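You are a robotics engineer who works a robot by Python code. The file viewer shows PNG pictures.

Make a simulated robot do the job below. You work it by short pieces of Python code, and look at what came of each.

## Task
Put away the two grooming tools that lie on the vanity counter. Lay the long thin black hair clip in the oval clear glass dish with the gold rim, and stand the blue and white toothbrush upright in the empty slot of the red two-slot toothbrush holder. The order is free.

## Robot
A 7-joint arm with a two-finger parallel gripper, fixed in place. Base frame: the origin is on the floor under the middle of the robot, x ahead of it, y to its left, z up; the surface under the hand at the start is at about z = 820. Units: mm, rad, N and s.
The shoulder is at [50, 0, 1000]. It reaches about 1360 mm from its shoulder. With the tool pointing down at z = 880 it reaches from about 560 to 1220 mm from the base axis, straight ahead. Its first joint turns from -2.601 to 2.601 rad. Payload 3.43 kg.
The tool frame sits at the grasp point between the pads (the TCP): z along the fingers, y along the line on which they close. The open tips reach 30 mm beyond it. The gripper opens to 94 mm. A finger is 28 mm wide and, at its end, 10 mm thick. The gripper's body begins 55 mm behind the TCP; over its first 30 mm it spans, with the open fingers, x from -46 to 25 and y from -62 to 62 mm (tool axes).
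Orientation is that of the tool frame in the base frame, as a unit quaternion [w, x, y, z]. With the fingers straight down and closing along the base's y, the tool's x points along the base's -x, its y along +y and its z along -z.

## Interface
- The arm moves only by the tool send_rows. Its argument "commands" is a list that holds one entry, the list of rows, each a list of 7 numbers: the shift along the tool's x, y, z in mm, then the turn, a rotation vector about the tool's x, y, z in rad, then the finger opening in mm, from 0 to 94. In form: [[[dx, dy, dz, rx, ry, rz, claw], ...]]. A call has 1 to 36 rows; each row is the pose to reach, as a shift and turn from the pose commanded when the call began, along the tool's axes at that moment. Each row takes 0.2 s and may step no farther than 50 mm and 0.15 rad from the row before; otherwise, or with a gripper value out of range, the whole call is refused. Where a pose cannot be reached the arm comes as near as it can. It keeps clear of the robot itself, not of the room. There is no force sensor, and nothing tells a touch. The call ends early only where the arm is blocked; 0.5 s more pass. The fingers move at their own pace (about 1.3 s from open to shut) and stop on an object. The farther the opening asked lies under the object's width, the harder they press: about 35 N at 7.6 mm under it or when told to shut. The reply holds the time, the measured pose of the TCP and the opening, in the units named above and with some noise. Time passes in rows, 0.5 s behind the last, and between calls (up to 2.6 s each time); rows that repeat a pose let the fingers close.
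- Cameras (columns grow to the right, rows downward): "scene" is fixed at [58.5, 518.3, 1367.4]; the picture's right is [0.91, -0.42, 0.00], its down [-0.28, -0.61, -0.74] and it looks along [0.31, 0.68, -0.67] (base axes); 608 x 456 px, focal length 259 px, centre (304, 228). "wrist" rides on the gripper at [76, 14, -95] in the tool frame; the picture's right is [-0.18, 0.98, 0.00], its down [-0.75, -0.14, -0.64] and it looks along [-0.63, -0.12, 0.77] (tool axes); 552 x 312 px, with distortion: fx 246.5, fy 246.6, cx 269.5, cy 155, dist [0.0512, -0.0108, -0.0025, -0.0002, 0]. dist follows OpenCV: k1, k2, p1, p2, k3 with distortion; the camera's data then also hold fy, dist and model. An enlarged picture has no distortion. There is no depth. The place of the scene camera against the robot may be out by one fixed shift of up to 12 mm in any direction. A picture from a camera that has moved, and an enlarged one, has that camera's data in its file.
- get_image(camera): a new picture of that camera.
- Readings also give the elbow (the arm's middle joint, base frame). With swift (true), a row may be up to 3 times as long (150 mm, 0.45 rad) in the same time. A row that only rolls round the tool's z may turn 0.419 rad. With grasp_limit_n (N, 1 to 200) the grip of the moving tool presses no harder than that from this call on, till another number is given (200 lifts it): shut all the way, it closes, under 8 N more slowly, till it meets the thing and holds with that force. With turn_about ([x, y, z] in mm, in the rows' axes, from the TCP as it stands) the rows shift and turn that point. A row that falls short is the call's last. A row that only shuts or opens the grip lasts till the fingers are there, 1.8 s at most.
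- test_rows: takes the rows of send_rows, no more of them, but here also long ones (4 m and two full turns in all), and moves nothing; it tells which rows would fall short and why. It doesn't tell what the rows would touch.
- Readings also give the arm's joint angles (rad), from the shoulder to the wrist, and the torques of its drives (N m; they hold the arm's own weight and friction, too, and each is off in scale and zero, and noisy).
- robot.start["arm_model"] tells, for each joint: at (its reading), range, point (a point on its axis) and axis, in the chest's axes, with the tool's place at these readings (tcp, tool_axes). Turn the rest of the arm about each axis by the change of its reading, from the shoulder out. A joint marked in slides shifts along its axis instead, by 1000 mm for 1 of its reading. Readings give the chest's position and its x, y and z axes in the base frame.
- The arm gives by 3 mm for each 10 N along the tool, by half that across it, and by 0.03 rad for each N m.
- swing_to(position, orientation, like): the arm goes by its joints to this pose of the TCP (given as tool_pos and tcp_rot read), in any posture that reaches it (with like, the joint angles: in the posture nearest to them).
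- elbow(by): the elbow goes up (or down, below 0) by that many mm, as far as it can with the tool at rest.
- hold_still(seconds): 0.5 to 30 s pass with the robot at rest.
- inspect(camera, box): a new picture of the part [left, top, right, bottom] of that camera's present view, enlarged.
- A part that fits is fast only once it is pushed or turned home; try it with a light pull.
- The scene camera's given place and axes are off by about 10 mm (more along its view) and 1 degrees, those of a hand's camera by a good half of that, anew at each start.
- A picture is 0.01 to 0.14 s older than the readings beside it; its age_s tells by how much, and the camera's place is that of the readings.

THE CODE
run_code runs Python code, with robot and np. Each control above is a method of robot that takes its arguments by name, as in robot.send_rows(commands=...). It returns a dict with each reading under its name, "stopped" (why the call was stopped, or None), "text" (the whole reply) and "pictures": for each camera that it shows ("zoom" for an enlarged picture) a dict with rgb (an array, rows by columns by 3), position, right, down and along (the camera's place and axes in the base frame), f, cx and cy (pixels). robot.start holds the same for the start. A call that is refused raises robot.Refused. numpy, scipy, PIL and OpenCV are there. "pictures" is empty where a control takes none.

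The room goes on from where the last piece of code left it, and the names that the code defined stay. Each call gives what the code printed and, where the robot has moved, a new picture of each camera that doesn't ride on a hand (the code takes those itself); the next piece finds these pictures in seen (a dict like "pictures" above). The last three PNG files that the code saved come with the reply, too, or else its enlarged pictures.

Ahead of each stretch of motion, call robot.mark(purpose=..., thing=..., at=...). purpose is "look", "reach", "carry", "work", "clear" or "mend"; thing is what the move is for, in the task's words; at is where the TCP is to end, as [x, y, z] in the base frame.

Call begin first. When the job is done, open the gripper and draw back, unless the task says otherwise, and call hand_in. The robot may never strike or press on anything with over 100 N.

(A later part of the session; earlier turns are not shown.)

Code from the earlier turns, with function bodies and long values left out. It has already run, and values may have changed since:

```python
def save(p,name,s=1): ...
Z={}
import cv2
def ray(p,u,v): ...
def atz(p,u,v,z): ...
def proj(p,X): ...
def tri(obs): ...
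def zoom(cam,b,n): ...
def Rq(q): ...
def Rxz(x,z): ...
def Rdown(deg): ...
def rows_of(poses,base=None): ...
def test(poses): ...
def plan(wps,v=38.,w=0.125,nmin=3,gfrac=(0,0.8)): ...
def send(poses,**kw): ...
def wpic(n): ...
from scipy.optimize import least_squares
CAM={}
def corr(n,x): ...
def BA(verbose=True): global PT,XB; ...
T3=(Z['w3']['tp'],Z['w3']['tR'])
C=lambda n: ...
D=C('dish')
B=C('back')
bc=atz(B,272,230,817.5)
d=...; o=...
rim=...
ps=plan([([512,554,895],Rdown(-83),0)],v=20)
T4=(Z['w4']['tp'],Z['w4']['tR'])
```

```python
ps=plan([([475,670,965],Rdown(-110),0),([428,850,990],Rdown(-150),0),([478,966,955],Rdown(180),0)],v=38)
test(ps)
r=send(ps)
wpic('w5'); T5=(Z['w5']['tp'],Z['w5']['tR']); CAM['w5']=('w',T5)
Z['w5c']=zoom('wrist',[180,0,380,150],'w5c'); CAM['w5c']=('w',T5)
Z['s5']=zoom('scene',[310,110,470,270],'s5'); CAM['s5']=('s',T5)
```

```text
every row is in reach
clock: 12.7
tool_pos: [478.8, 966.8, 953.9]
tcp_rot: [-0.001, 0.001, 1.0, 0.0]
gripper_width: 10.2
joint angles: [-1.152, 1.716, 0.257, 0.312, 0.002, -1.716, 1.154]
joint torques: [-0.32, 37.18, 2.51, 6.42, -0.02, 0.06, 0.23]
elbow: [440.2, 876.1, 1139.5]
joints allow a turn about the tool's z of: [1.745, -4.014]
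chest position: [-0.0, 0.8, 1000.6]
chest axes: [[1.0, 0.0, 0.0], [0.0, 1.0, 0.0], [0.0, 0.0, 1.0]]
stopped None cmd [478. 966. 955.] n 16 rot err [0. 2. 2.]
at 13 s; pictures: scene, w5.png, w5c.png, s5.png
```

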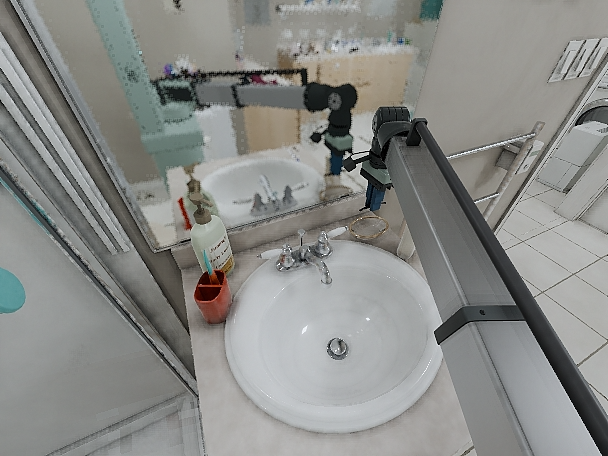

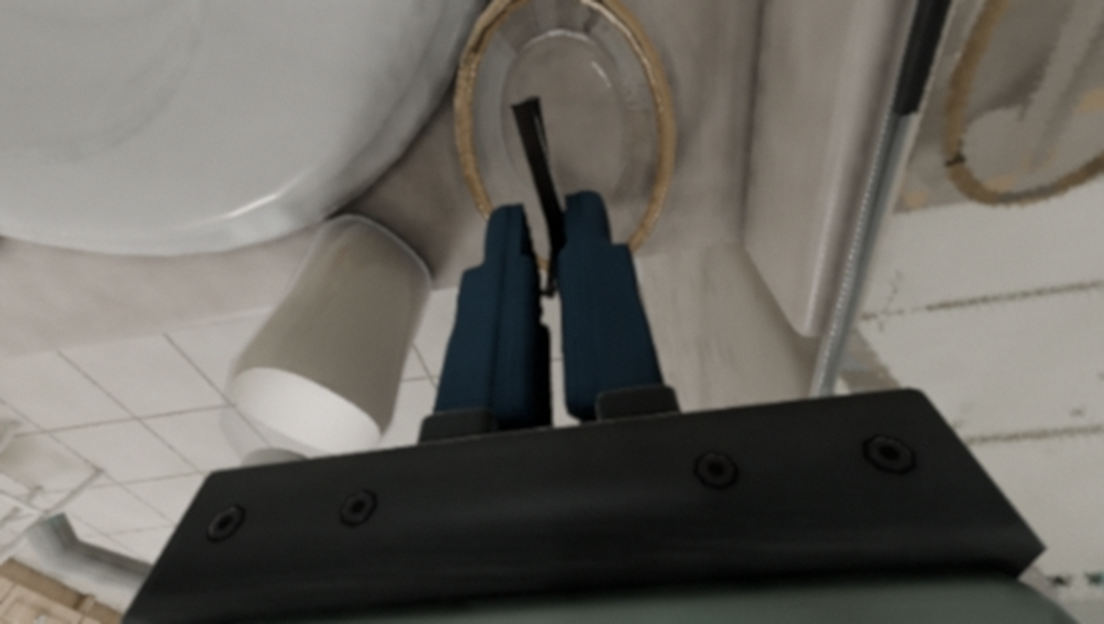

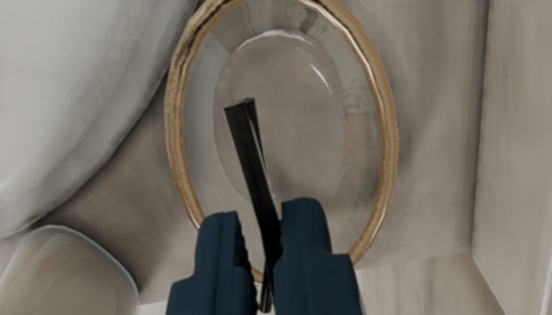

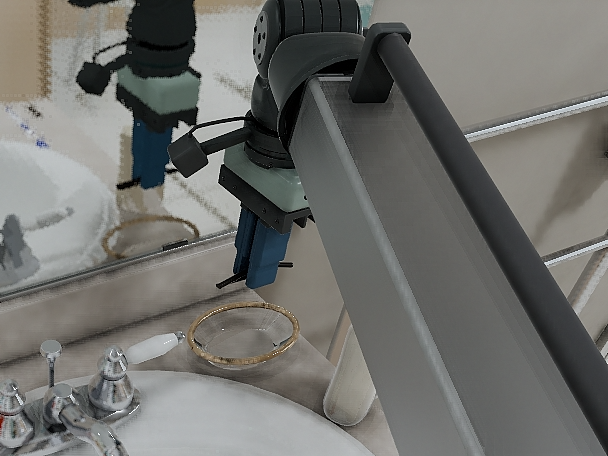

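```python
Wc=C('w5c')
rimw=[(212,5),(188,45),(174,90),(174,140),(183,185),(196,218),(345,22),(372,65),(388,110),(390,160),(381,205),(362,243)]
for z in (835,840,845,850,855):
    P=np.array([atz(D,u,v,z)[:2] for u,v in rim],np.float32); Q=np.array([atz(Wc,u,v,z)[:2] for u,v in rimw]+[atz(Wc,259,275,z)[:2]],np.float32)
    f=lambda P:np.hstack(cv2.fitEllipse(P))
    print(z,f(P),f(Q))
flo=[(275,32),(245,43),(224,68),(214,110),(219,155),(232,190),(305,38),(330,65),(344,110),(344,160),(333,200)]
fls=[(160,270),(180,240),(225,212),(290,206),(360,210),(395,235),(400,262)]
for z in (818,821,824,828):
    Q=np.array([atz(Wc,u,v,z)[:2] for u,v in flo],np.float32); print(z,f(Q),[atz(C('dish2'),u,v,z)[:2] for u,v in fls])
print('splash',atz(Wc,472,250,817.5),atz(Wc,488,10,817.5),tri([(Wc,472,250),(C('dish2'),315,57)]))
print('splash top',tri([(C('w5'),812/2,336/2),(C('dish3'),424,140)]))
# clip in tool frame
for nm,ob in dict(near=[('w4c',218,44),('s4',410,370)]).items():
    X,e=tri([(C(n),u,v) for n,u,v in ob]); print(nm,T4[1].inv().apply(X-T4[0]),e)
X,e=tri([(C('s4'),135,137),]+[(dict(C('s5'),position=T4[0]+(T4[1]*T5[1].inv()).apply(C('s5')['position']-T5[0]),**{a:(T4[1]*T5[1].inv()).apply(C('s5')[a]) for a in('right','down','along')}),292,265)]); print('far',T4[1].inv().apply(X-T4[0]),e)
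```

```text
835 [492.8 982.   85.7 123.8  90.5] [490.3 971.7  88.6 126.5  90.1]
840 [488.7 977.6  84.9 122.6  90.5] [488.2 971.9  86.6 123.5  90.1]
845 [484.6 973.3  84.1 121.5  90.5] [486.1 972.   84.5 120.6  90.1]
850 [480.6 968.9  83.3 120.3  90.5] [484.  972.2  82.4 117.6  90.1]
855 [476.5 964.6  82.5 119.1  90.5] [481.8 972.3  80.4 114.7  90.1]
818 [489.  972.1  57.6  88.7  87.3] [array([455.7, 993.3]), array([ 468.9, 1002.2]), array([ 489. , 1007.3]), array([ 509.1, 1001. ]), array([527.9, 990.2]), array([530.5, 975.9]), array([524.3, 965.1])]
821 [487.8 972.1  56.8  87.6  87.3] [array([453.6, 990.7]), array([466.7, 999.6]), array([ 486.7, 1004.6]), array([506.7, 998.4]), array([525.3, 987.6]), array([528. , 973.4]), array([521.8, 962.7])]
824 [486.7 972.2  56.1  86.4  87.3] [array([451.4, 988.1]), array([464.5, 996.9]), array([ 484.4, 1002. ]), array([504.2, 995.8]), array([522.7, 985. ]), array([525.4, 970.9]), array([519.2, 960.3])]
828 [485.1 972.3  55.1  84.9  87.3] [array([448.5, 984.6]), array([461.5, 993.4]), array([481.2, 998.4]), array([501. , 992.3]), array([519.3, 981.6]), array([522. , 967.6]), array([515.8, 957. ])]
splash [ 563.8 1058.1  817.5] [ 454.8 1057.6  817.5] (array([ 559.1, 1056.6,  822.2]), [1.2, 1.2])
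splash top (array([ 559.3, 1059.4,  898.7]), [0.5, 0.5])
near [42.3  0.1 29.7] [0.5, 0.5]
far [-41.9  -1.6  27.9] [0.3, 0.3]
at 13 s; pictures: none, as the robot has not moved
```

```python
robot.mark(purpose='carry',thing='black hair clip',at=[485.5,972,857])
ps=plan([([485,972,895],Rdown(180),0),([485.5,972,857],Rdown(180),0)],v=20)
r=send(ps)
wpic('w6'); T6=(Z['w6']['tp'],Z['w6']['tR']); CAM['w6']=('w',T6)
Z['w6c']=zoom('wrist',[180,20,380,190],'w6c'); CAM['w6c']=('w',T6)
Z['s6']=zoom('scene',[335,190,415,250],'s6'); CAM['s6']=('s',T6)
```

```text
clock: 14.4
tool_pos: [486.9, 972.2, 864.9]
tcp_rot: [0.0, 0.0, 1.0, 0.002]
gripper_width: 10.2
joint angles: [-1.148, 1.632, 0.257, 0.311, 0.002, -1.627, 1.147]
joint torques: [1.93, 15.19, -1.26, 3.18, -0.38, 0.13, 0.2]
elbow: [444.8, 881.5, 1056.4]
joints allow a turn about the tool's z of: [1.745, -4.014]
chest position: [-0.3, 0.3, 1000.6]
chest axes: [[1.0, 0.0, 0.0003], [0.0, 1.0, 0.0006], [-0.0003, -0.0006, 1.0]]
stopped None cmd [485.5 972.  857. ] n 7 rot err [-4.  0. -0.]
at 14 s; pictures: scene, w6.png, w6c.png, s6.png
```

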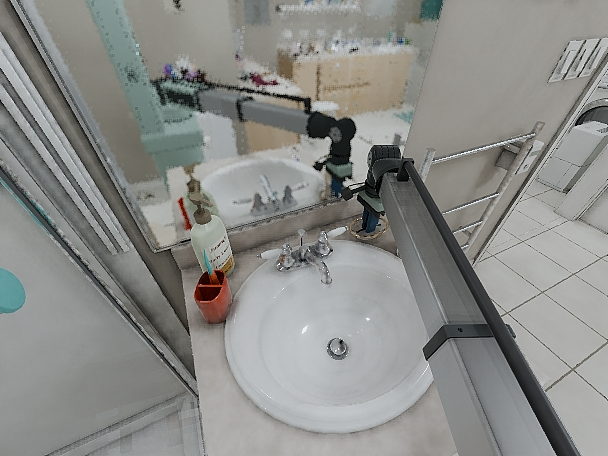

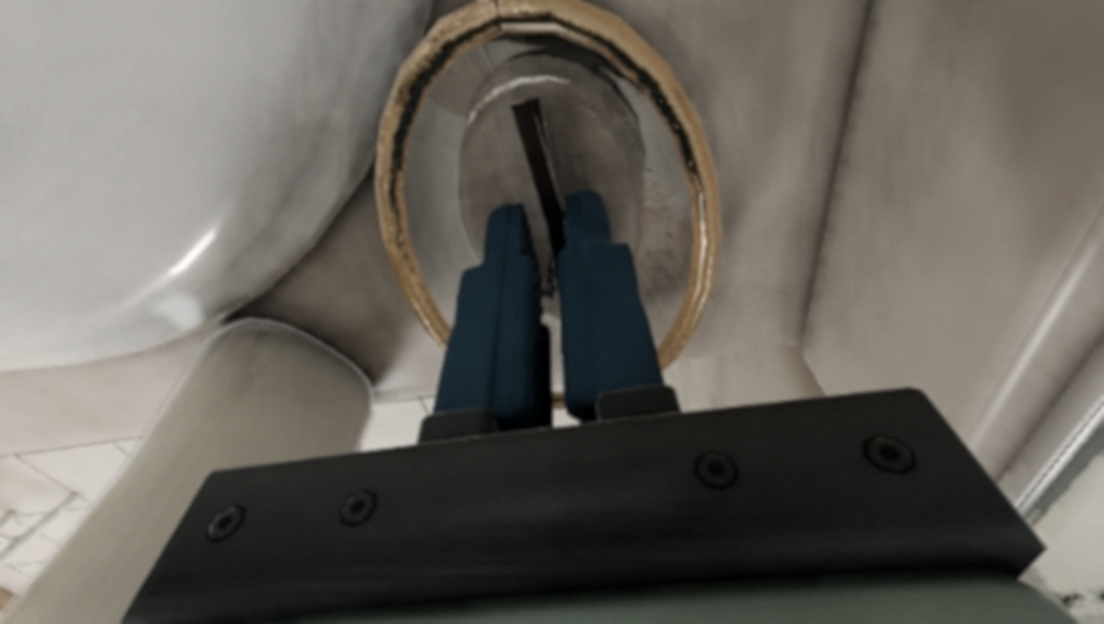

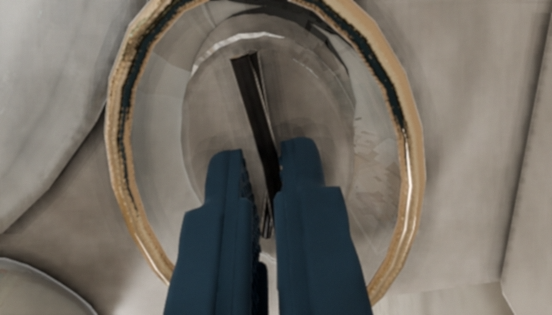

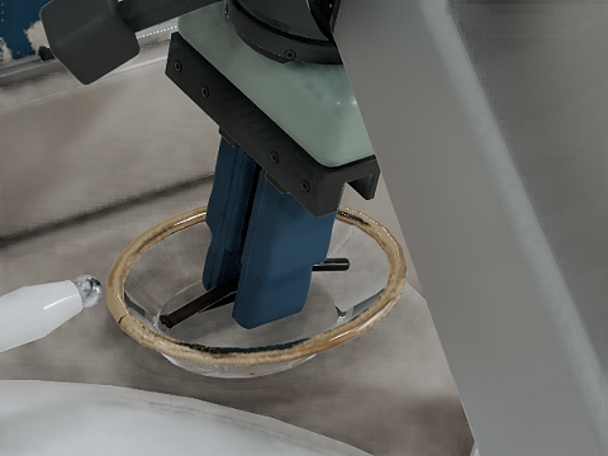

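```python
W6=C('w6c');S6=C('s6')
flo6=[(262,33),(225,42),(193,68),(182,115),(185,160),(198,200),(305,45),(340,80),(355,125),(352,180)]
for z in (818,824,830,834):
    Q=np.array([atz(W6,u,v,z)[:2] for u,v in flo6],np.float32); Q5=np.array([atz(Wc,u,v,z)[:2] for u,v in flo],np.float32); print(z,f(Q),f(Q5),atz(W6,262,33,z),atz(Wc,275,32,z))
print('floor end',tri([(W6,262,35),(Wc,272,32),(S6,160,318)]))
print('clip near',tri([(W6,244,58),(S6,166,320)]), T6[0]+T6[1].apply([42.3,0.1,29.7]))
print('rim seam',tri([(C('w6'),498/2,12/2),(S6,122,320)]),tri([(C('w6'),498/2,12/2),(C('dish2'),110,274)]))
print('rim',[proj(S6,[486+60.5*np.cos(a),972+42*np.sin(a),845]) for a in (0,1.57,3.14,4.71)])
Z['s6b']=zoom('scene',[300,95,440,265],'s6b')
Z['s6c']=zoom('scene',[348,210,392,243],'s6c')
Z['w6d']=zoom('wrist',[225,30,325,160],'w6d')
```

```text
818 [486.1 972.8  59.8  82.   87.8] [489.  972.1  57.6  88.7  87.3] [446.1 977.8 818. ] [445.9 976.7 818. ]
824 [482.8 973.2  57.3  78.5  87.8] [486.7 972.2  56.1  86.4  87.3] [444.6 978.1 824. ] [444.7 976.8 824. ]
830 [479.6 973.7  54.8  75.1  87.8] [484.4 972.4  54.6  84.1  87.3] [443.  978.3 830. ] [443.6 976.8 830. ]
834 [477.4 973.9  53.1  72.8  87.8] [482.8 972.5  53.6  82.6  87.3] [441.9 978.4 834. ] [442.8 976.8 834. ]
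floor end (array([442.4, 976.9, 835.8]), [1.5, 1.2, 0.7])
clip near (array([444.9, 973.4, 837.3]), [1.3, 1.3]) [444.6 972.4 835.2]
rim seam (array([423.8, 972.8, 845.8]), [1.8, 1.8]) (array([423.5, 973. , 846.1]), [2.1, 2.1])
rim [array([384.7, 235.5]), array([200.7, 216. ]), array([131.3, 321.2]), array([325.8, 343.4])]
at 14 s; pictures: s6b.png, s6c.png, w6d.png
```

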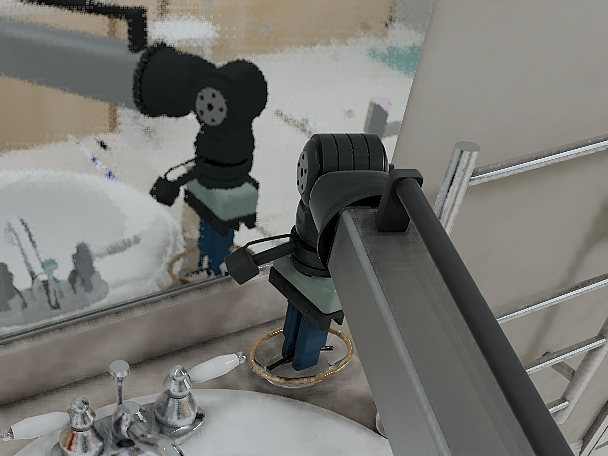

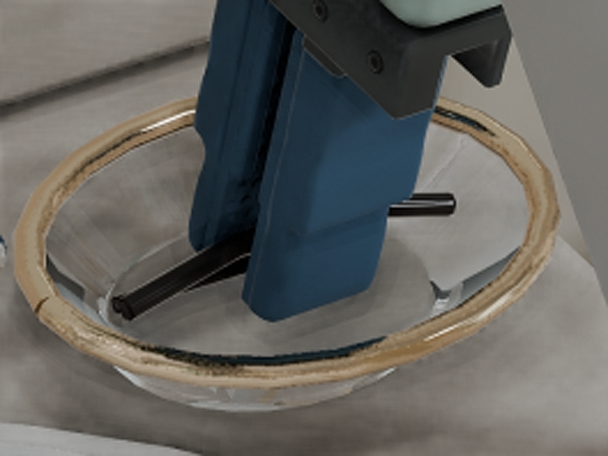

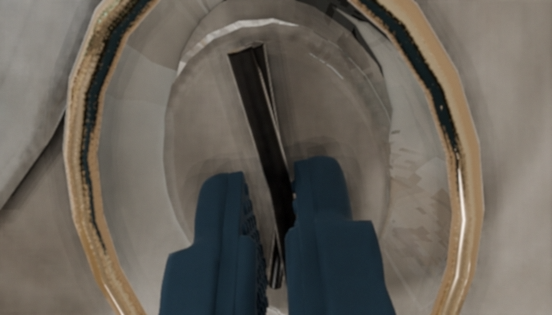

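```python
robot.mark(purpose='clear',thing='black hair clip',at=[480,966,945])
R=Rdown(180)
ps=[([485.5,972,865],R,0),([485.5,972,865],R,24)]
r=send(ps)
ps=plan([([485,972,900],R,24),([478,964,948],R,28)],v=25)
r=send(ps)
wpic('w7'); T7=(Z['w7']['tp'],Z['w7']['tR']); CAM['w7']=('w',T7)
Z['w7c']=zoom('wrist',[180,0,380,150],'w7c'); CAM['w7c']=('w',T7)
Z['s7']=zoom('scene',[342,205,398,250],'s7'); CAM['s7']=('s',T7)
```

```text
clock: 15.3
tool_pos: [487.7, 973.2, 864.9]
tcp_rot: [-0.002, -0.001, 1.0, 0.0]
gripper_width: 23.9
joint angles: [-1.147, 1.632, 0.257, 0.311, 0.002, -1.635, 1.147]
joint torques: [-0.82, 37.05, -0.05, 4.29, 0.06, 0.02, 0.14]
elbow: [445.9, 879.9, 1061.1]
joints allow a turn about the tool's z of: [1.745, -4.014]
chest position: [-0.0, 0.8, 1000.6]
chest axes: [[1.0, 0.0, 0.0], [0.0, 1.0, 0.0], [0.0, 0.0, 1.0]]
stopped None cmd [485.5 972.  865. ] n 2 rot err [ 0.  4. -2.]
clock: 17.0
tool_pos: [480.2, 964.0, 947.4]
tcp_rot: [-0.002, -0.002, 1.0, 0.0]
gripper_width: 27.9
joint angles: [-1.15, 1.709, 0.257, 0.309, 0.002, -1.712, 1.15]
joint torques: [-0.73, 35.77, 3.05, 6.91, 0.06, -0.07, 0.2]
elbow: [441.5, 875.6, 1132.3]
joints allow a turn about the tool's z of: [1.745, -4.014]
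chest position: [-0.0, 0.8, 1000.6]
chest axes: [[1.0, 0.0, 0.0], [0.0, 1.0, 0.0], [0.0, 0.0, 1.0]]
stopped None cmd [478. 964. 948.] n 6 rot err [ 0.  4. -4.]
at 17 s; pictures: scene, w7.png, w7c.png, s7.png
```

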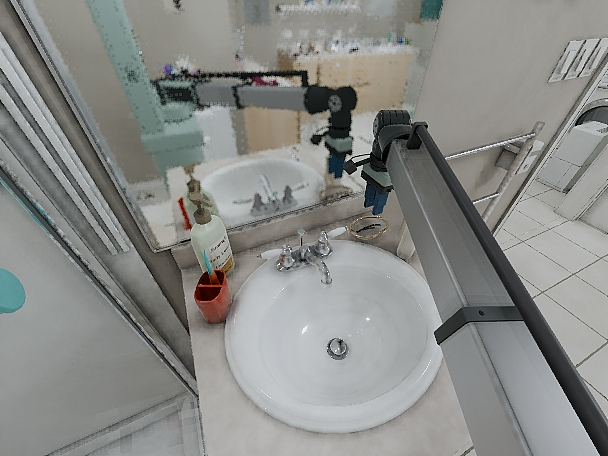

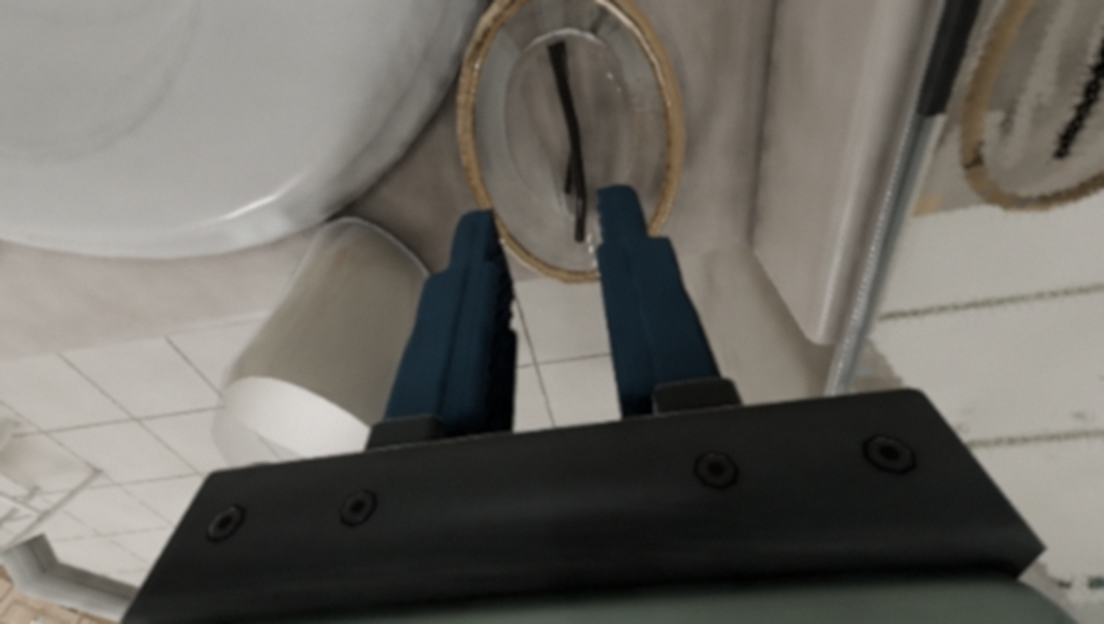

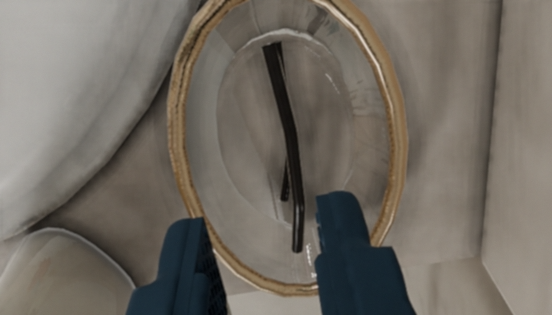

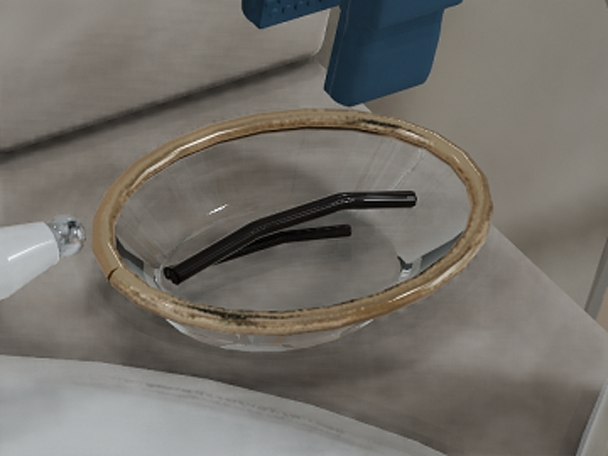

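```python
print('clip',tri([(C('w7c'),272,47),(C('s7'),172,276)]),tri([(C('w7c'),297,249),(C('s7'),412,199)]),tri([(C('w7c'),285,199),(C('s7'),348,231)]))
print('handle front',tri([(C('w4c'),348,260),(C('w3'),676/2,392/2),(C('tools'),208,159)]))
print('white tip',tri([(C('w4c'),350,232),(C('w3c'),385,300),(C('tools'),234,184)]))
Tl=C('tools')
for z in (822,826,830): print(z,'head',atz(Tl,126,69,z),'neck',atz(Tl,174,126,z),'tail',atz(Tl,421,400,z))
print('width',atz(C('w3c'),367,250,824),atz(C('w3c'),409,250,824),atz(C('w3c'),381,130,824),atz(C('w3c'),428,130,824))
H=C('holder')
rimh=[(196,342),(206,356),(240,358),(268,350),(285,325),(297,295),(303,265),(296,249),(275,245),(245,249),(222,265),(208,297),(199,320)]
for z in (900,915,930): 
    P=np.array([atz(H,u,v,z)[:2] for u,v in rimh]); print(z,P.min(0),P.max(0),atz(H,210,300,z),atz(H,293,301,z))
print('base',[atz(H,u,v,817.5) for u,v in [(240,430),(265,436),(290,432),(312,412),(325,375)]])
Z['h2']=zoom('scene',[180,240,250,330],'h2'); CAM['h2']=('s',T7)
Z['h3']=zoom('scene',[150,150,260,290],'h3'); CAM['h3']=('s',T7)
```

```text
clip (array([445.8, 974. , 835.6]), [1.0, 1.0]) (array([528.9, 970.3, 838.3]), [0.8, 0.8]) (array([505. , 968.9, 835.4]), [0.9, 0.9])
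handle front (array([475.2, 612.5, 827.9]), [1.3, 1.3, 0.7])
white tip (array([475.2, 596.7, 829.9]), [1.7, 1.7, 1.1])
822 head [480.6 673.2 822. ] neck [477.5 635.  822. ] tail [472.4 488.2 822. ]
826 head [477.5 672.  826. ] neck [474.4 634.2 826. ] tail [469.4 488.5 826. ]
830 head [474.4 670.9 830. ] neck [471.3 633.4 830. ] tail [466.4 488.7 830. ]
width [480.  581.6 824. ] [466.9 582.6 824. ] [479.9 539.7 824. ] [467.6 540.7 824. ]
900 [-16.4 870.7] [ 52.8 952.8] [ -4.6 921.4 900. ] [ 41.4 899.1 900. ]
915 [-13.8 859.4] [ 53.1 938.9] [ -2.4 908.5 915. ] [ 42.1 886.9 915. ]
930 [-11.2 848.1] [ 53.5 924.9] [ -0.2 895.5 930. ] [ 42.8 874.7 930. ]
base [array([-13.7, 880.8, 817.5]), array([  0. , 869.9, 817.5]), array([ 15. , 865.9, 817.5]), array([ 30.8, 873.8, 817.5]), array([ 44.7, 897. , 817.5])]
at 17 s; pictures: h2.png, h3.png
```

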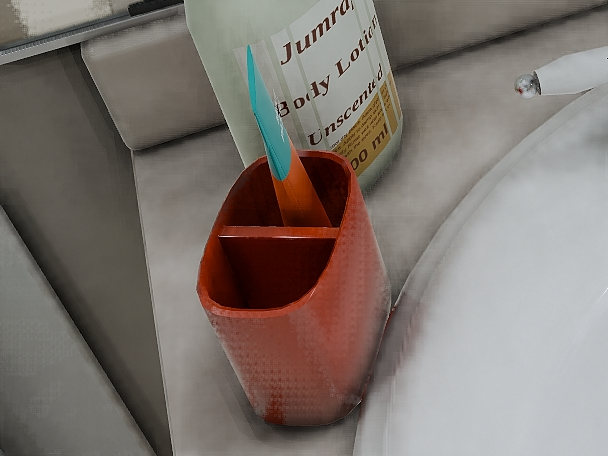

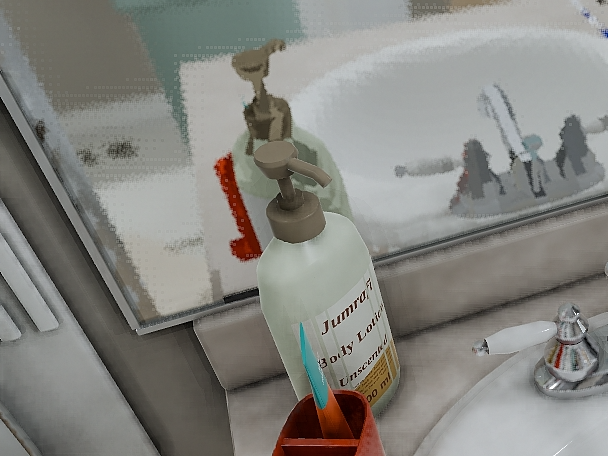

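```python
print('sink edge',[atz(C('w3'),u/2,v/2,819) for u,v in [(765,396),(850,352),(950,320),(1100,282)]],[atz(Tl,u,v,819) for u,v in [(130,110),(133,160),(128,220),(112,280)]])
robot.mark(purpose='reach',thing='blue and white toothbrush',at=[475,602,850])
ps=plan([([432,850,985],Rdown(150),28),([462,680,955],Rdown(105),28),([474.5,603,890],Rdown(88.5),28)],v=38)
test(ps)
r=send(ps)
wpic('w8'); T8=(Z['w8']['tp'],Z['w8']['tR']); CAM['w8']=('w',T8)
Z['w8c']=zoom('wrist',[170,0,390,200],'w8c'); CAM['w8c']=('w',T8)
Z['s8']=zoom('scene',[420,280,560,410],'s8'); CAM['s8']=('s',T8)
```

```text
sink edge [array([436.6, 629.5, 819. ]), array([411.9, 606.9, 819. ]), array([384.3, 593.7, 819. ]), array([346.8, 581. , 819. ])] [array([464.5, 653.6, 819. ]), array([442.6, 630.9, 819. ]), array([414.3, 607.8, 819. ]), array([383.3, 589. , 819. ])]
every row is in reach
clock: 20.6
tool_pos: [476.5, 603.3, 890.1]
tcp_rot: [-0.002, 0.716, 0.698, -0.001]
gripper_width: 27.9
joint angles: [-0.953, 1.691, 0.098, 0.145, 0.005, -1.691, 2.552]
joint torques: [-0.46, 25.5, 1.98, 6.53, -0.06, 0.06, 0.12]
elbow: [420.5, 520.8, 1078.3]
joints allow a turn about the tool's z of: [0.349, -5.411]
chest position: [-0.0, 0.8, 1000.6]
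chest axes: [[1.0, 0.0, 0.0], [0.0, 1.0, 0.0], [0.0, 0.0, 1.0]]
stopped None cmd [474.5 603.  890. ] n 16 rot err [ 4.3  1.4 -0.7]
at 21 s; pictures: scene, w8.png, w8c.png, s8.png
```

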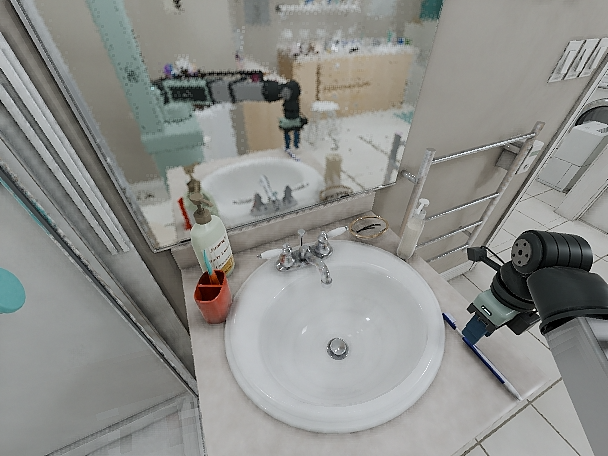

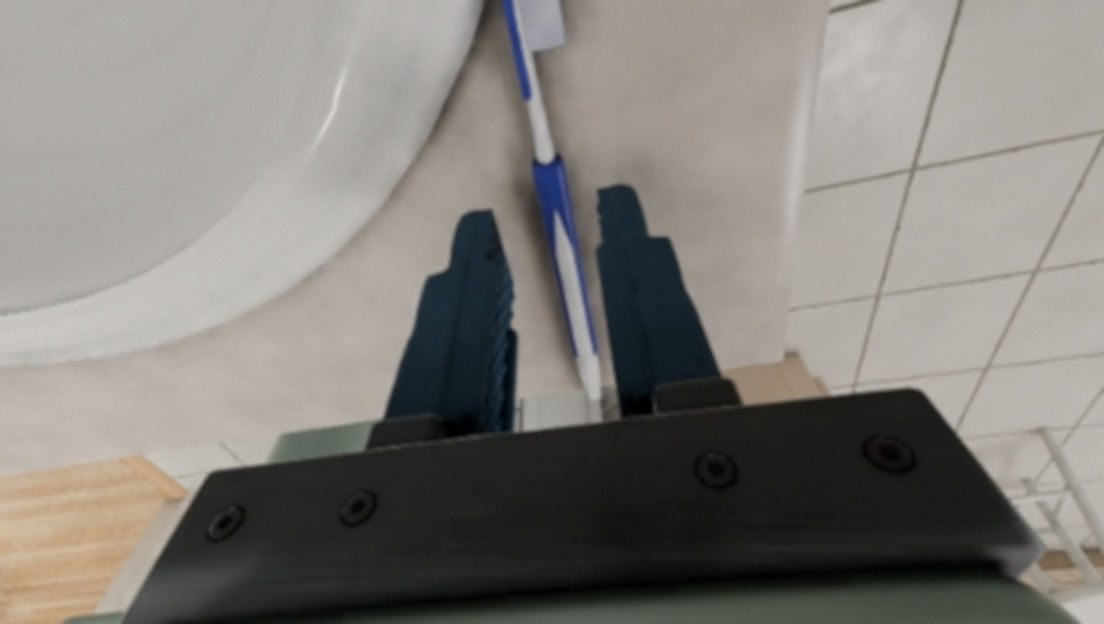

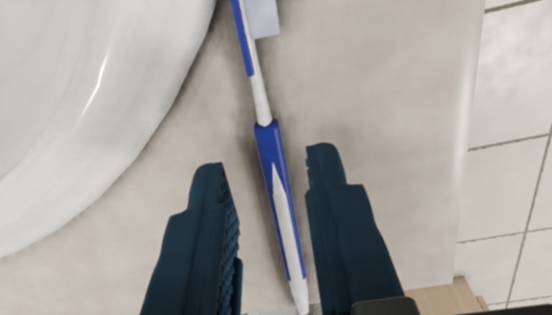

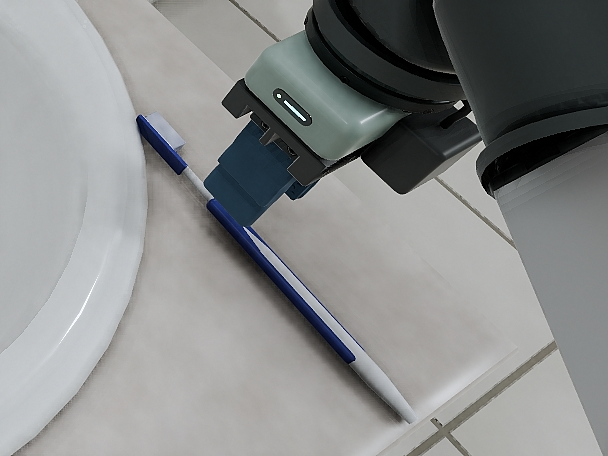

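```python
print('handle front',tri([(C('w4c'),348,260),(C('w8c'),266,124),(C('tools'),208,159)]))
print('white tip',tri([(C('w4c'),350,232),(C('w8c'),273,162),(C('tools'),234,184)]))
print('tail',tri([(C('w8c'),304,314),(C('tools'),421,400)]))
for uv in [(255,127),(278,123),(265,180),(288,180),(286,280),(306,277)]: print(uv,atz(C('w8c'),*uv,825))
def rb(x): 
    a,b,c=x
    return np.r_[proj(C('s3'),T3[0]+T3[1].apply([-a,b,-c]))-[208,62],proj(C('s8'),T8[0]+T8[1].apply([-a,-b,-c]))-[405,195]]
s=least_squares(rb,[80,20,100]); print(s.x,s.fun)
def rb(x): 
    a,b,c=x
    return np.r_[proj(C('s3'),T3[0]+T3[1].apply([-a,b,-c]))-[272,117],proj(C('s8'),T8[0]+T8[1].apply([-a,-b,-c]))-[361,165]]
s=least_squares(rb,[80,20,100]); print(s.x,s.fun)
Z['s8b']=zoom('scene',[455,215,608,345],'s8b'); CAM['s8b']=('s',T8)
```

```text
handle front (array([476.6, 612.9, 825.6]), [0.8, 0.9, 0.6])
white tip (array([476.5, 596.6, 828. ]), [0.7, 0.6, 0.9])
tail (array([473.1, 487.3, 823.9]), [1.9, 1.9])
(255, 127) [472.6 612.6 825. ]
(278, 123) [482.5 612.1 825. ]
(265, 180) [471.2 586.1 825. ]
(288, 180) [481.7 583.8 825. ]
(286, 280) [468.8 518.5 825. ]
(306, 277) [480.4 518.4 825. ]
[46.2  2.3 48.1] [ 0. -0. -0.  0.]
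[25.7 -4.1 38.6] [-1.5  2.   2.7 -2.7]
at 21 s; pictures: s8b.png
```

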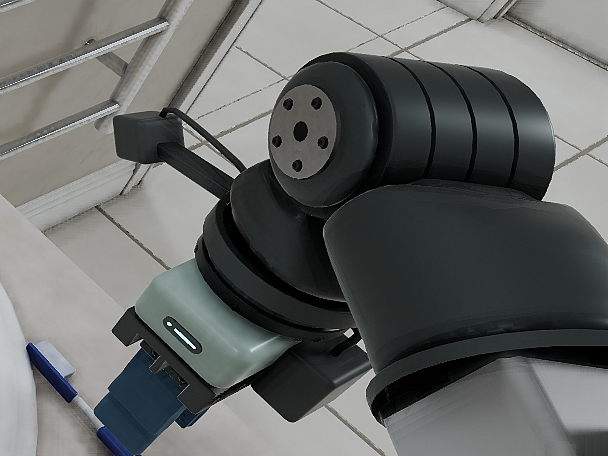

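```python
robot.mark(purpose='reach',thing='blue and white toothbrush',at=[475,602,850])
ps=plan([([474.7,602,850],Rdown(88.5),28)],v=16)
ps.append((ps[-1][0],ps[-1][1],0))
r=send(ps,grasp_limit_n=25)
wpic('w9'); T9=(Z['w9']['tp'],Z['w9']['tR']); CAM['w9']=('w',T9)
Z['w9c']=zoom('wrist',[170,0,390,200],'w9c'); CAM['w9c']=('w',T9)
Z['s9']=zoom('scene',[420,280,560,410],'s9'); CAM['s9']=('s',T9)
wc=T8[0]+T8[1].apply([0,0,-200]); ax=np.array([np.sin(0.953),-np.cos(0.953),0])
for t in (-80,-60,-40,0,40,60,80): print(t,proj(C('s8b'),wc+t*ax))
```

```text
clock: 24.2
tool_pos: [476.0, 601.5, 851.6]
tcp_rot: [-0.002, 0.717, 0.697, -0.001]
gripper_width: 9.0
joint angles: [-0.953, 1.639, 0.096, 0.143, 0.003, -1.642, 2.552]
joint torques: [0.29, 20.91, 1.3, 6.46, -0.52, 0.53, 0.25]
elbow: [416.9, 520.3, 1043.1]
joints allow a turn about the tool's z of: [0.349, -5.411]
chest position: [-0.2, 0.7, 1000.6]
chest axes: [[1.0, 0.0, 0.0002], [0.0, 1.0, 0.0001], [-0.0002, -0.0001, 1.0]]
stopped None cmd [474.7 602.  850. ] n 6 rot err [4.3 1.4 2.1]
-80 [181.2 113.8]
-60 [233.9 120.1]
-40 [287.4 126.5]
0 [396.8 139.6]
40 [509.6 153.1]
60 [567.4 160. ]
80 [626. 167.]
at 24 s; pictures: scene, w9.png, w9c.png, s9.png
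```

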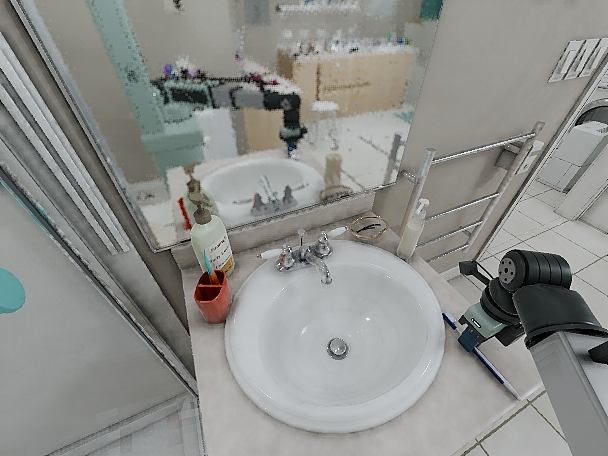

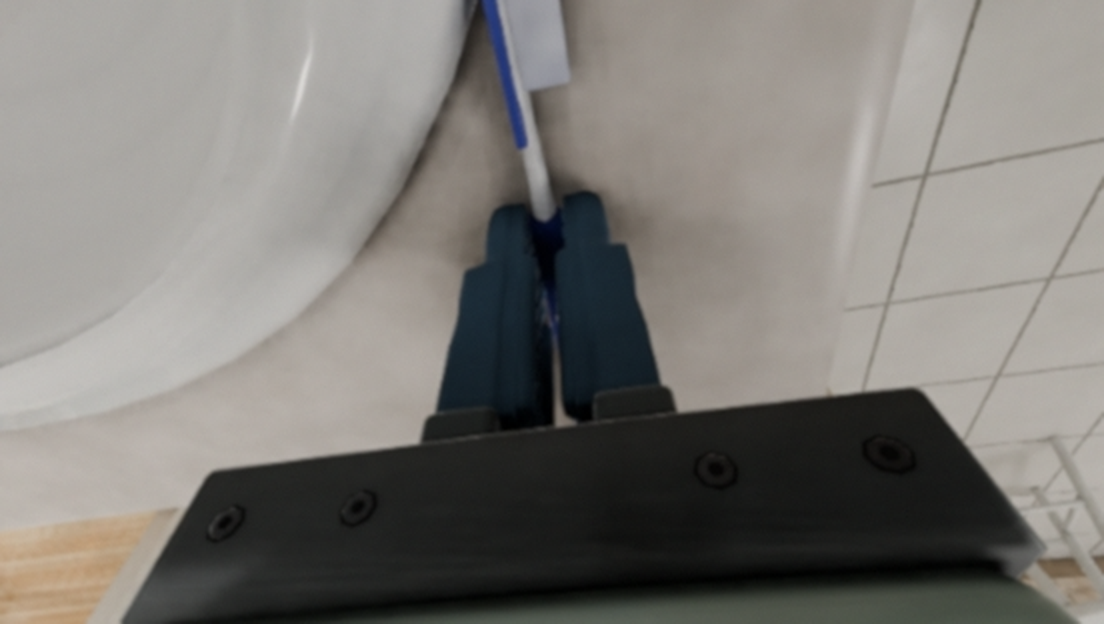

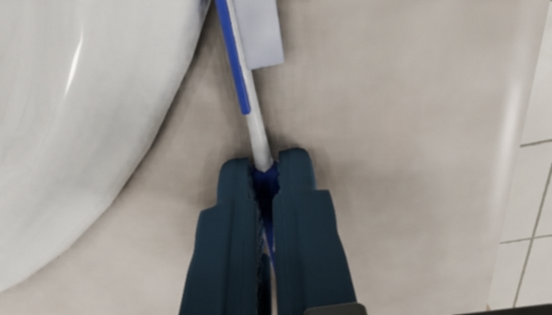

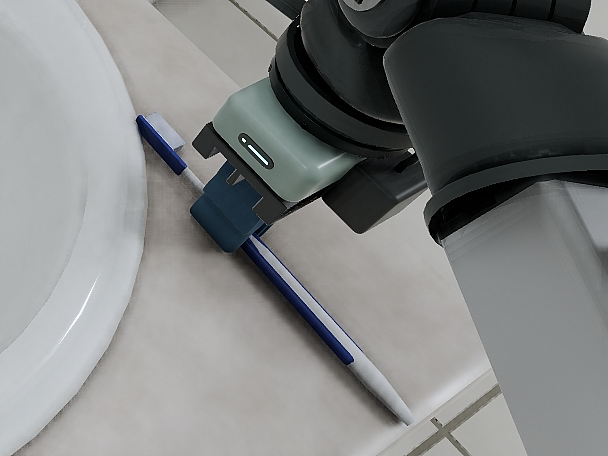

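```python
robot.mark(purpose='carry',thing='blue and white toothbrush',at=[23,858,940])
ps=plan([([473,604,895],Rdown(88.5),0)],v=20)
r=send(ps)
wpic('w10'); T10=(Z['w10']['tp'],Z['w10']['tR']); CAM['w10']=('w',T10)
Z['w10c']=zoom('wrist',[170,0,390,200],'w10c'); CAM['w10c']=('w',T10)
Z['s10']=zoom('scene',[430,280,570,410],'s10'); CAM['s10']=('s',T10)
```

```text
clock: 25.6
tool_pos: [474.5, 603.7, 894.2]
tcp_rot: [0.0, 0.717, 0.697, 0.0]
gripper_width: 9.0
joint angles: [-0.958, 1.698, 0.099, 0.145, 0.0, -1.7, 2.557]
joint torques: [-0.85, 24.76, 1.89, 5.94, 0.09, 0.03, 0.21]
elbow: [418.2, 523.8, 1080.7]
joints allow a turn about the tool's z of: [0.349, -5.411]
chest position: [-0.0, 0.8, 1000.6]
chest axes: [[1.0, 0.0, 0.0], [0.0, 1.0, 0.0], [0.0, 0.0, 1.0]]
stopped None cmd [473. 604. 895.] n 5 rot err [0.  0.  2.1]
at 26 s; pictures: scene, w10.png, w10c.png, s10.png
```

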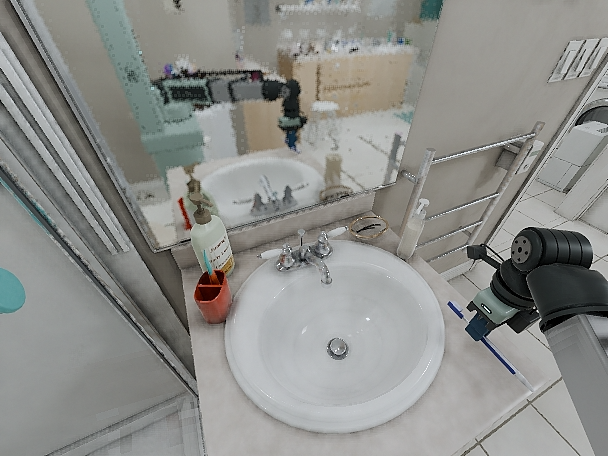

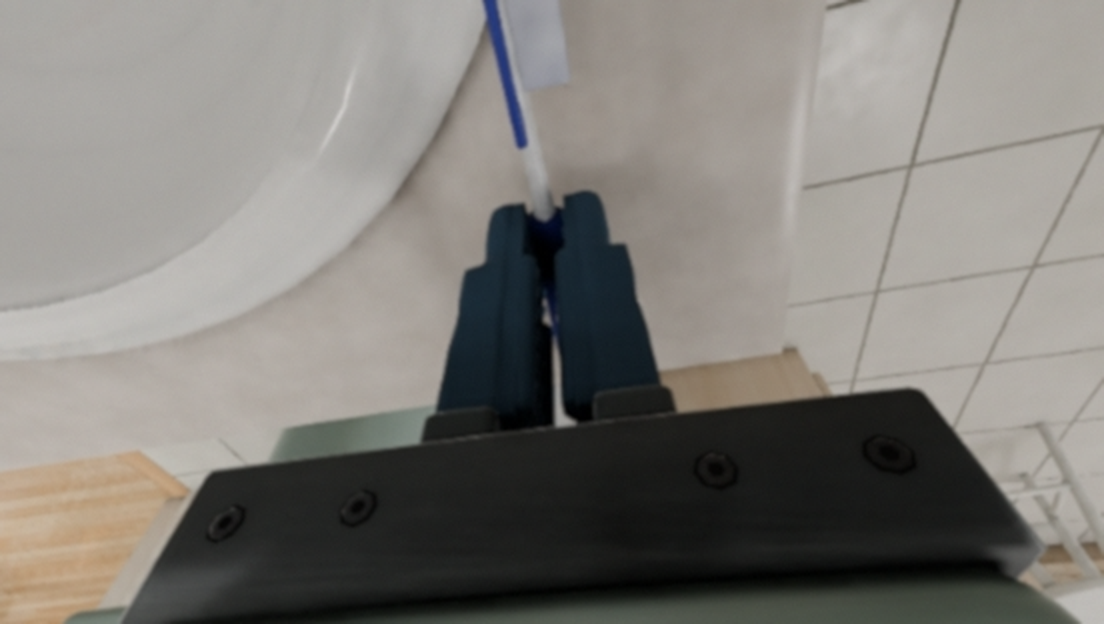

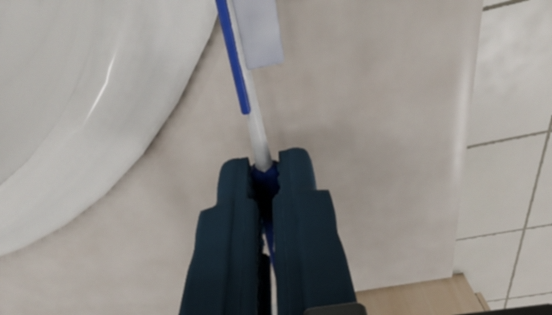

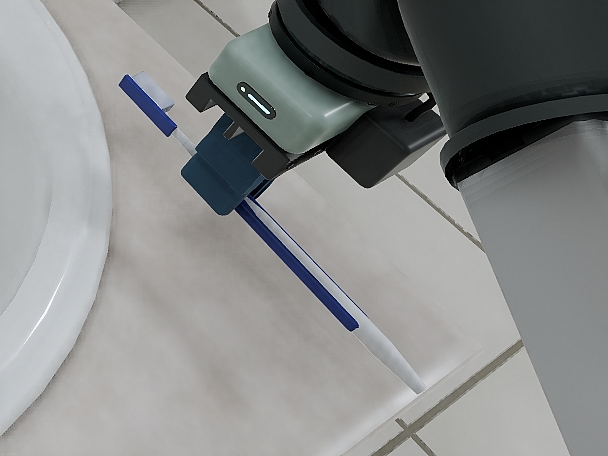

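```python
def Rlev(yaw,down=0):
    a=np.radians(yaw);d=np.radians(down);h=np.array([np.cos(a),np.sin(a),0]);up=np.array([0,0,1.])
    return Rxz(h*np.sin(d)+up*np.cos(d),h*np.cos(d)-up*np.sin(d))
def wristang(p,R):
    wc=np.array(p)+R.apply([0,0,-200]); a=wc-[50,0.8,1000.6]; L=np.linalg.norm(a); a/=L
    left=np.cross([0,0,1],a);left/=np.linalg.norm(left);dn=np.cross(left,a); z=R.apply([0,0,1])
    return round(L),round(wc[2]),round(np.arccos(z@a),2),round(np.arctan2(z@left,z@dn),2)
ps=plan([([385,670,990],Rlev(98,55),0),([160,795,1055],Rlev(108,0),0)],v=34,w=0.11)
for p,R,g in ps: print(p,wristang(p,R),(p+R.apply([-115,0,26])))
t=robot.test_rows(commands=[rows_of(ps)]); print(t['text'])
if 'every row' in t['text']:
    r=send(ps)
    wpic('w11'); T11=(Z['w11']['tp'],Z['w11']['tR']); CAM['w11']=('w',T11)
    Z['w11c']=zoom('wrist',[60,50,280,215],'w11c'); CAM['w11c']=('w',T11)
    Z['s11']=zoom('scene',[170,140,390,330],'s11'); CAM['s11']=('s',T11)
```

```text
[470.7 606.1 899. ] (740, 1099, np.float64(1.69), np.float64(0.01)) [468.3 491.7 870.6]
[463.4 612.5 911. ] (733, 1110, np.float64(1.65), np.float64(0.05)) [462.8 500.1 875.3]
[450.1 623.4 930.2] (721, 1127, np.float64(1.6), np.float64(0.12)) [452.4 515.4 882.8]
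[435.5 634.6 948.2] (709, 1139, np.float64(1.54), np.float64(0.19)) [440.3 532.4 889.6]
[419.5 646.3 964.6] (698, 1148, np.float64(1.47), np.float64(0.26)) [426.7 551.  895.5]
[402.3 658.3 978.9] (686, 1153, np.float64(1.4), np.float64(0.33)) [411.6 571.1 900. ]
[384.  670.7 990.6] (674, 1154, np.float64(1.32), np.float64(0.4)) [395.  592.7 902.8]
[ 364.3  683.4 1000.9] (664, 1151, np.float64(1.25), np.float64(0.48)) [374.4 615.3 905.2]
[ 343.1  696.6 1010.9] (654, 1145, np.float64(1.17), np.float64(0.56)) [351.9 639.1 908.3]
[ 320.3  710.  1020.4] (644, 1138, np.float64(1.08), np.float64(0.65)) [327.5 663.9 912.1]
[ 296.   723.8 1029.1] (636, 1129, np.float64(0.99), np.float64(0.74)) [301.2 689.5 916.4]
[ 270.3  737.9 1036.9] (630, 1117, np.float64(0.9), np.float64(0.84)) [273.2 715.8 921.1]
[ 243.2  752.5 1043.6] (626, 1103, np.float64(0.81), np.float64(0.96)) [243.5 742.7 926.1]
[ 214.7  767.3 1049.1] (624, 1088, np.float64(0.72), np.float64(1.1)) [212.2 770.  931.2]
[ 184.8  782.5 1053. ] (626, 1070, np.float64(0.65), np.float64(1.27)) [179.3 797.6 936.2]
[ 166.3  791.9 1054.6] (629, 1059, np.float64(0.61), np.float64(1.4)) [158.9 814.2 939.1]
[ 160.  795. 1055.] (630, 1055, np.float64(0.6), np.float64(1.44)) [152.  819.7 940. ]
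every row is in reach
clock: 29.5
tool_pos: [161.3, 793.5, 1054.8]
tcp_rot: [0.572, -0.417, -0.572, -0.416]
gripper_width: 8.9
joint angles: [-1.292, 1.658, 0.045, 0.086, 1.438, -0.595, 1.731]
joint torques: [0.32, 22.79, 0.89, 4.78, 0.57, 0.1, 0.26]
elbow: [194.5, 507.6, 1045.1]
joints allow a turn about the tool's z of: [1.222, -4.712]
chest position: [-0.0, 0.8, 1000.6]
chest axes: [[1.0, 0.0, 0.0], [0.0, 1.0, 0.0], [0.0, 0.0, 1.0]]
stopped None cmd [ 160.  795. 1055.] n 17 rot err [-2.1 -0.8  1.1]
at 29 s; pictures: scene, w11.png, w11c.png, s11.png
```

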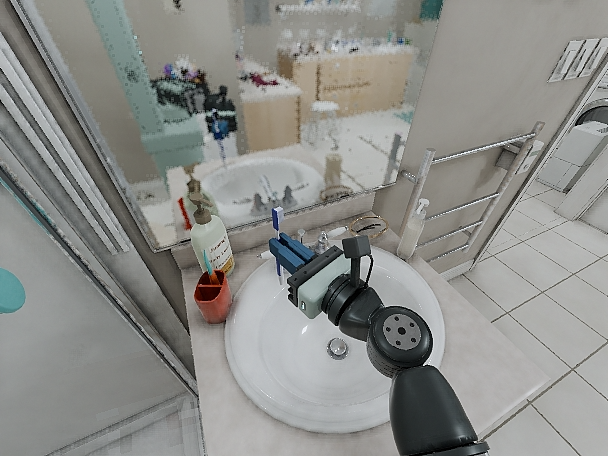

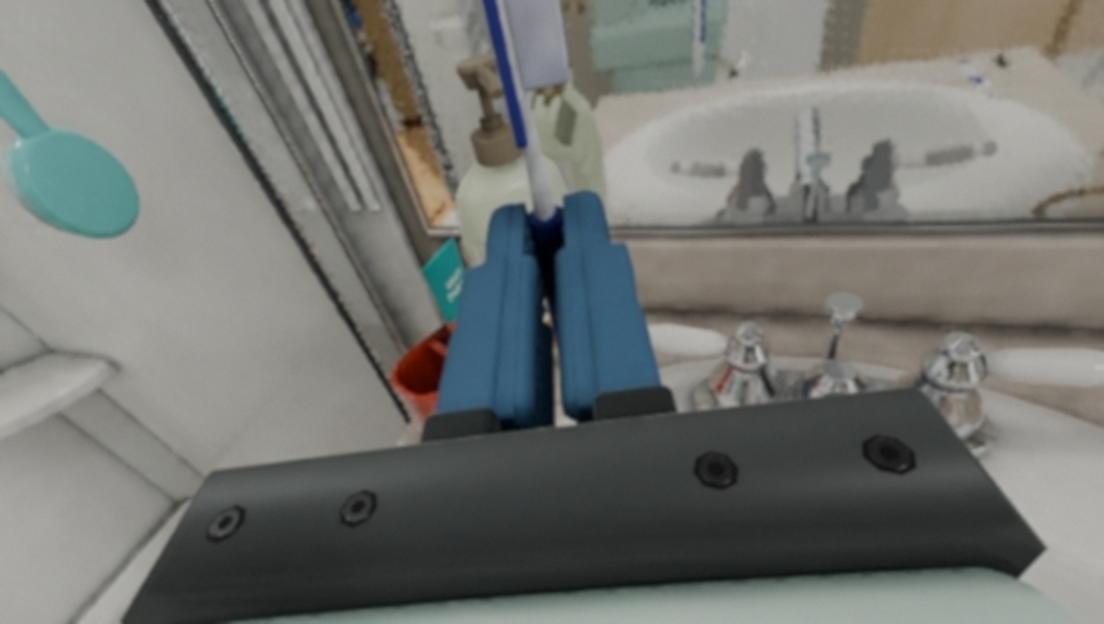

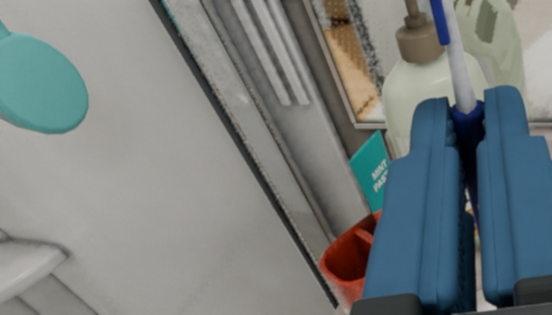

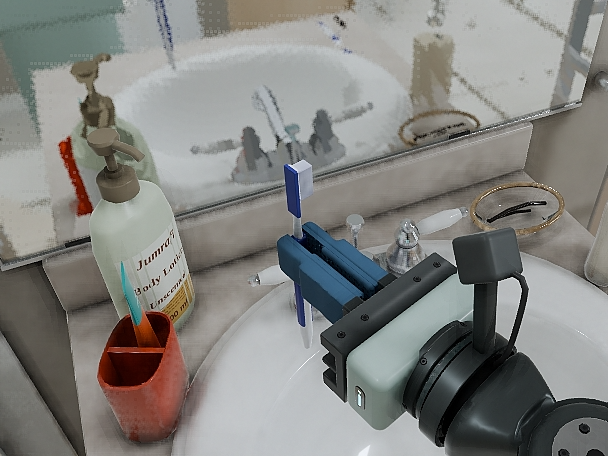

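```python
Z['w11d']=zoom('wrist',[170,105,270,215],'w11d'); CAM['w11d']=('w',T11)
Z['s11b']=zoom('scene',[245,195,325,300],'s11b'); CAM['s11b']=('s',T11)
Z['s11c']=zoom('scene',[188,245,240,310],'s11c'); CAM['s11c']=('s',T11)
```

```text
at 29 s; pictures: w11d.png, s11b.png, s11c.png
```

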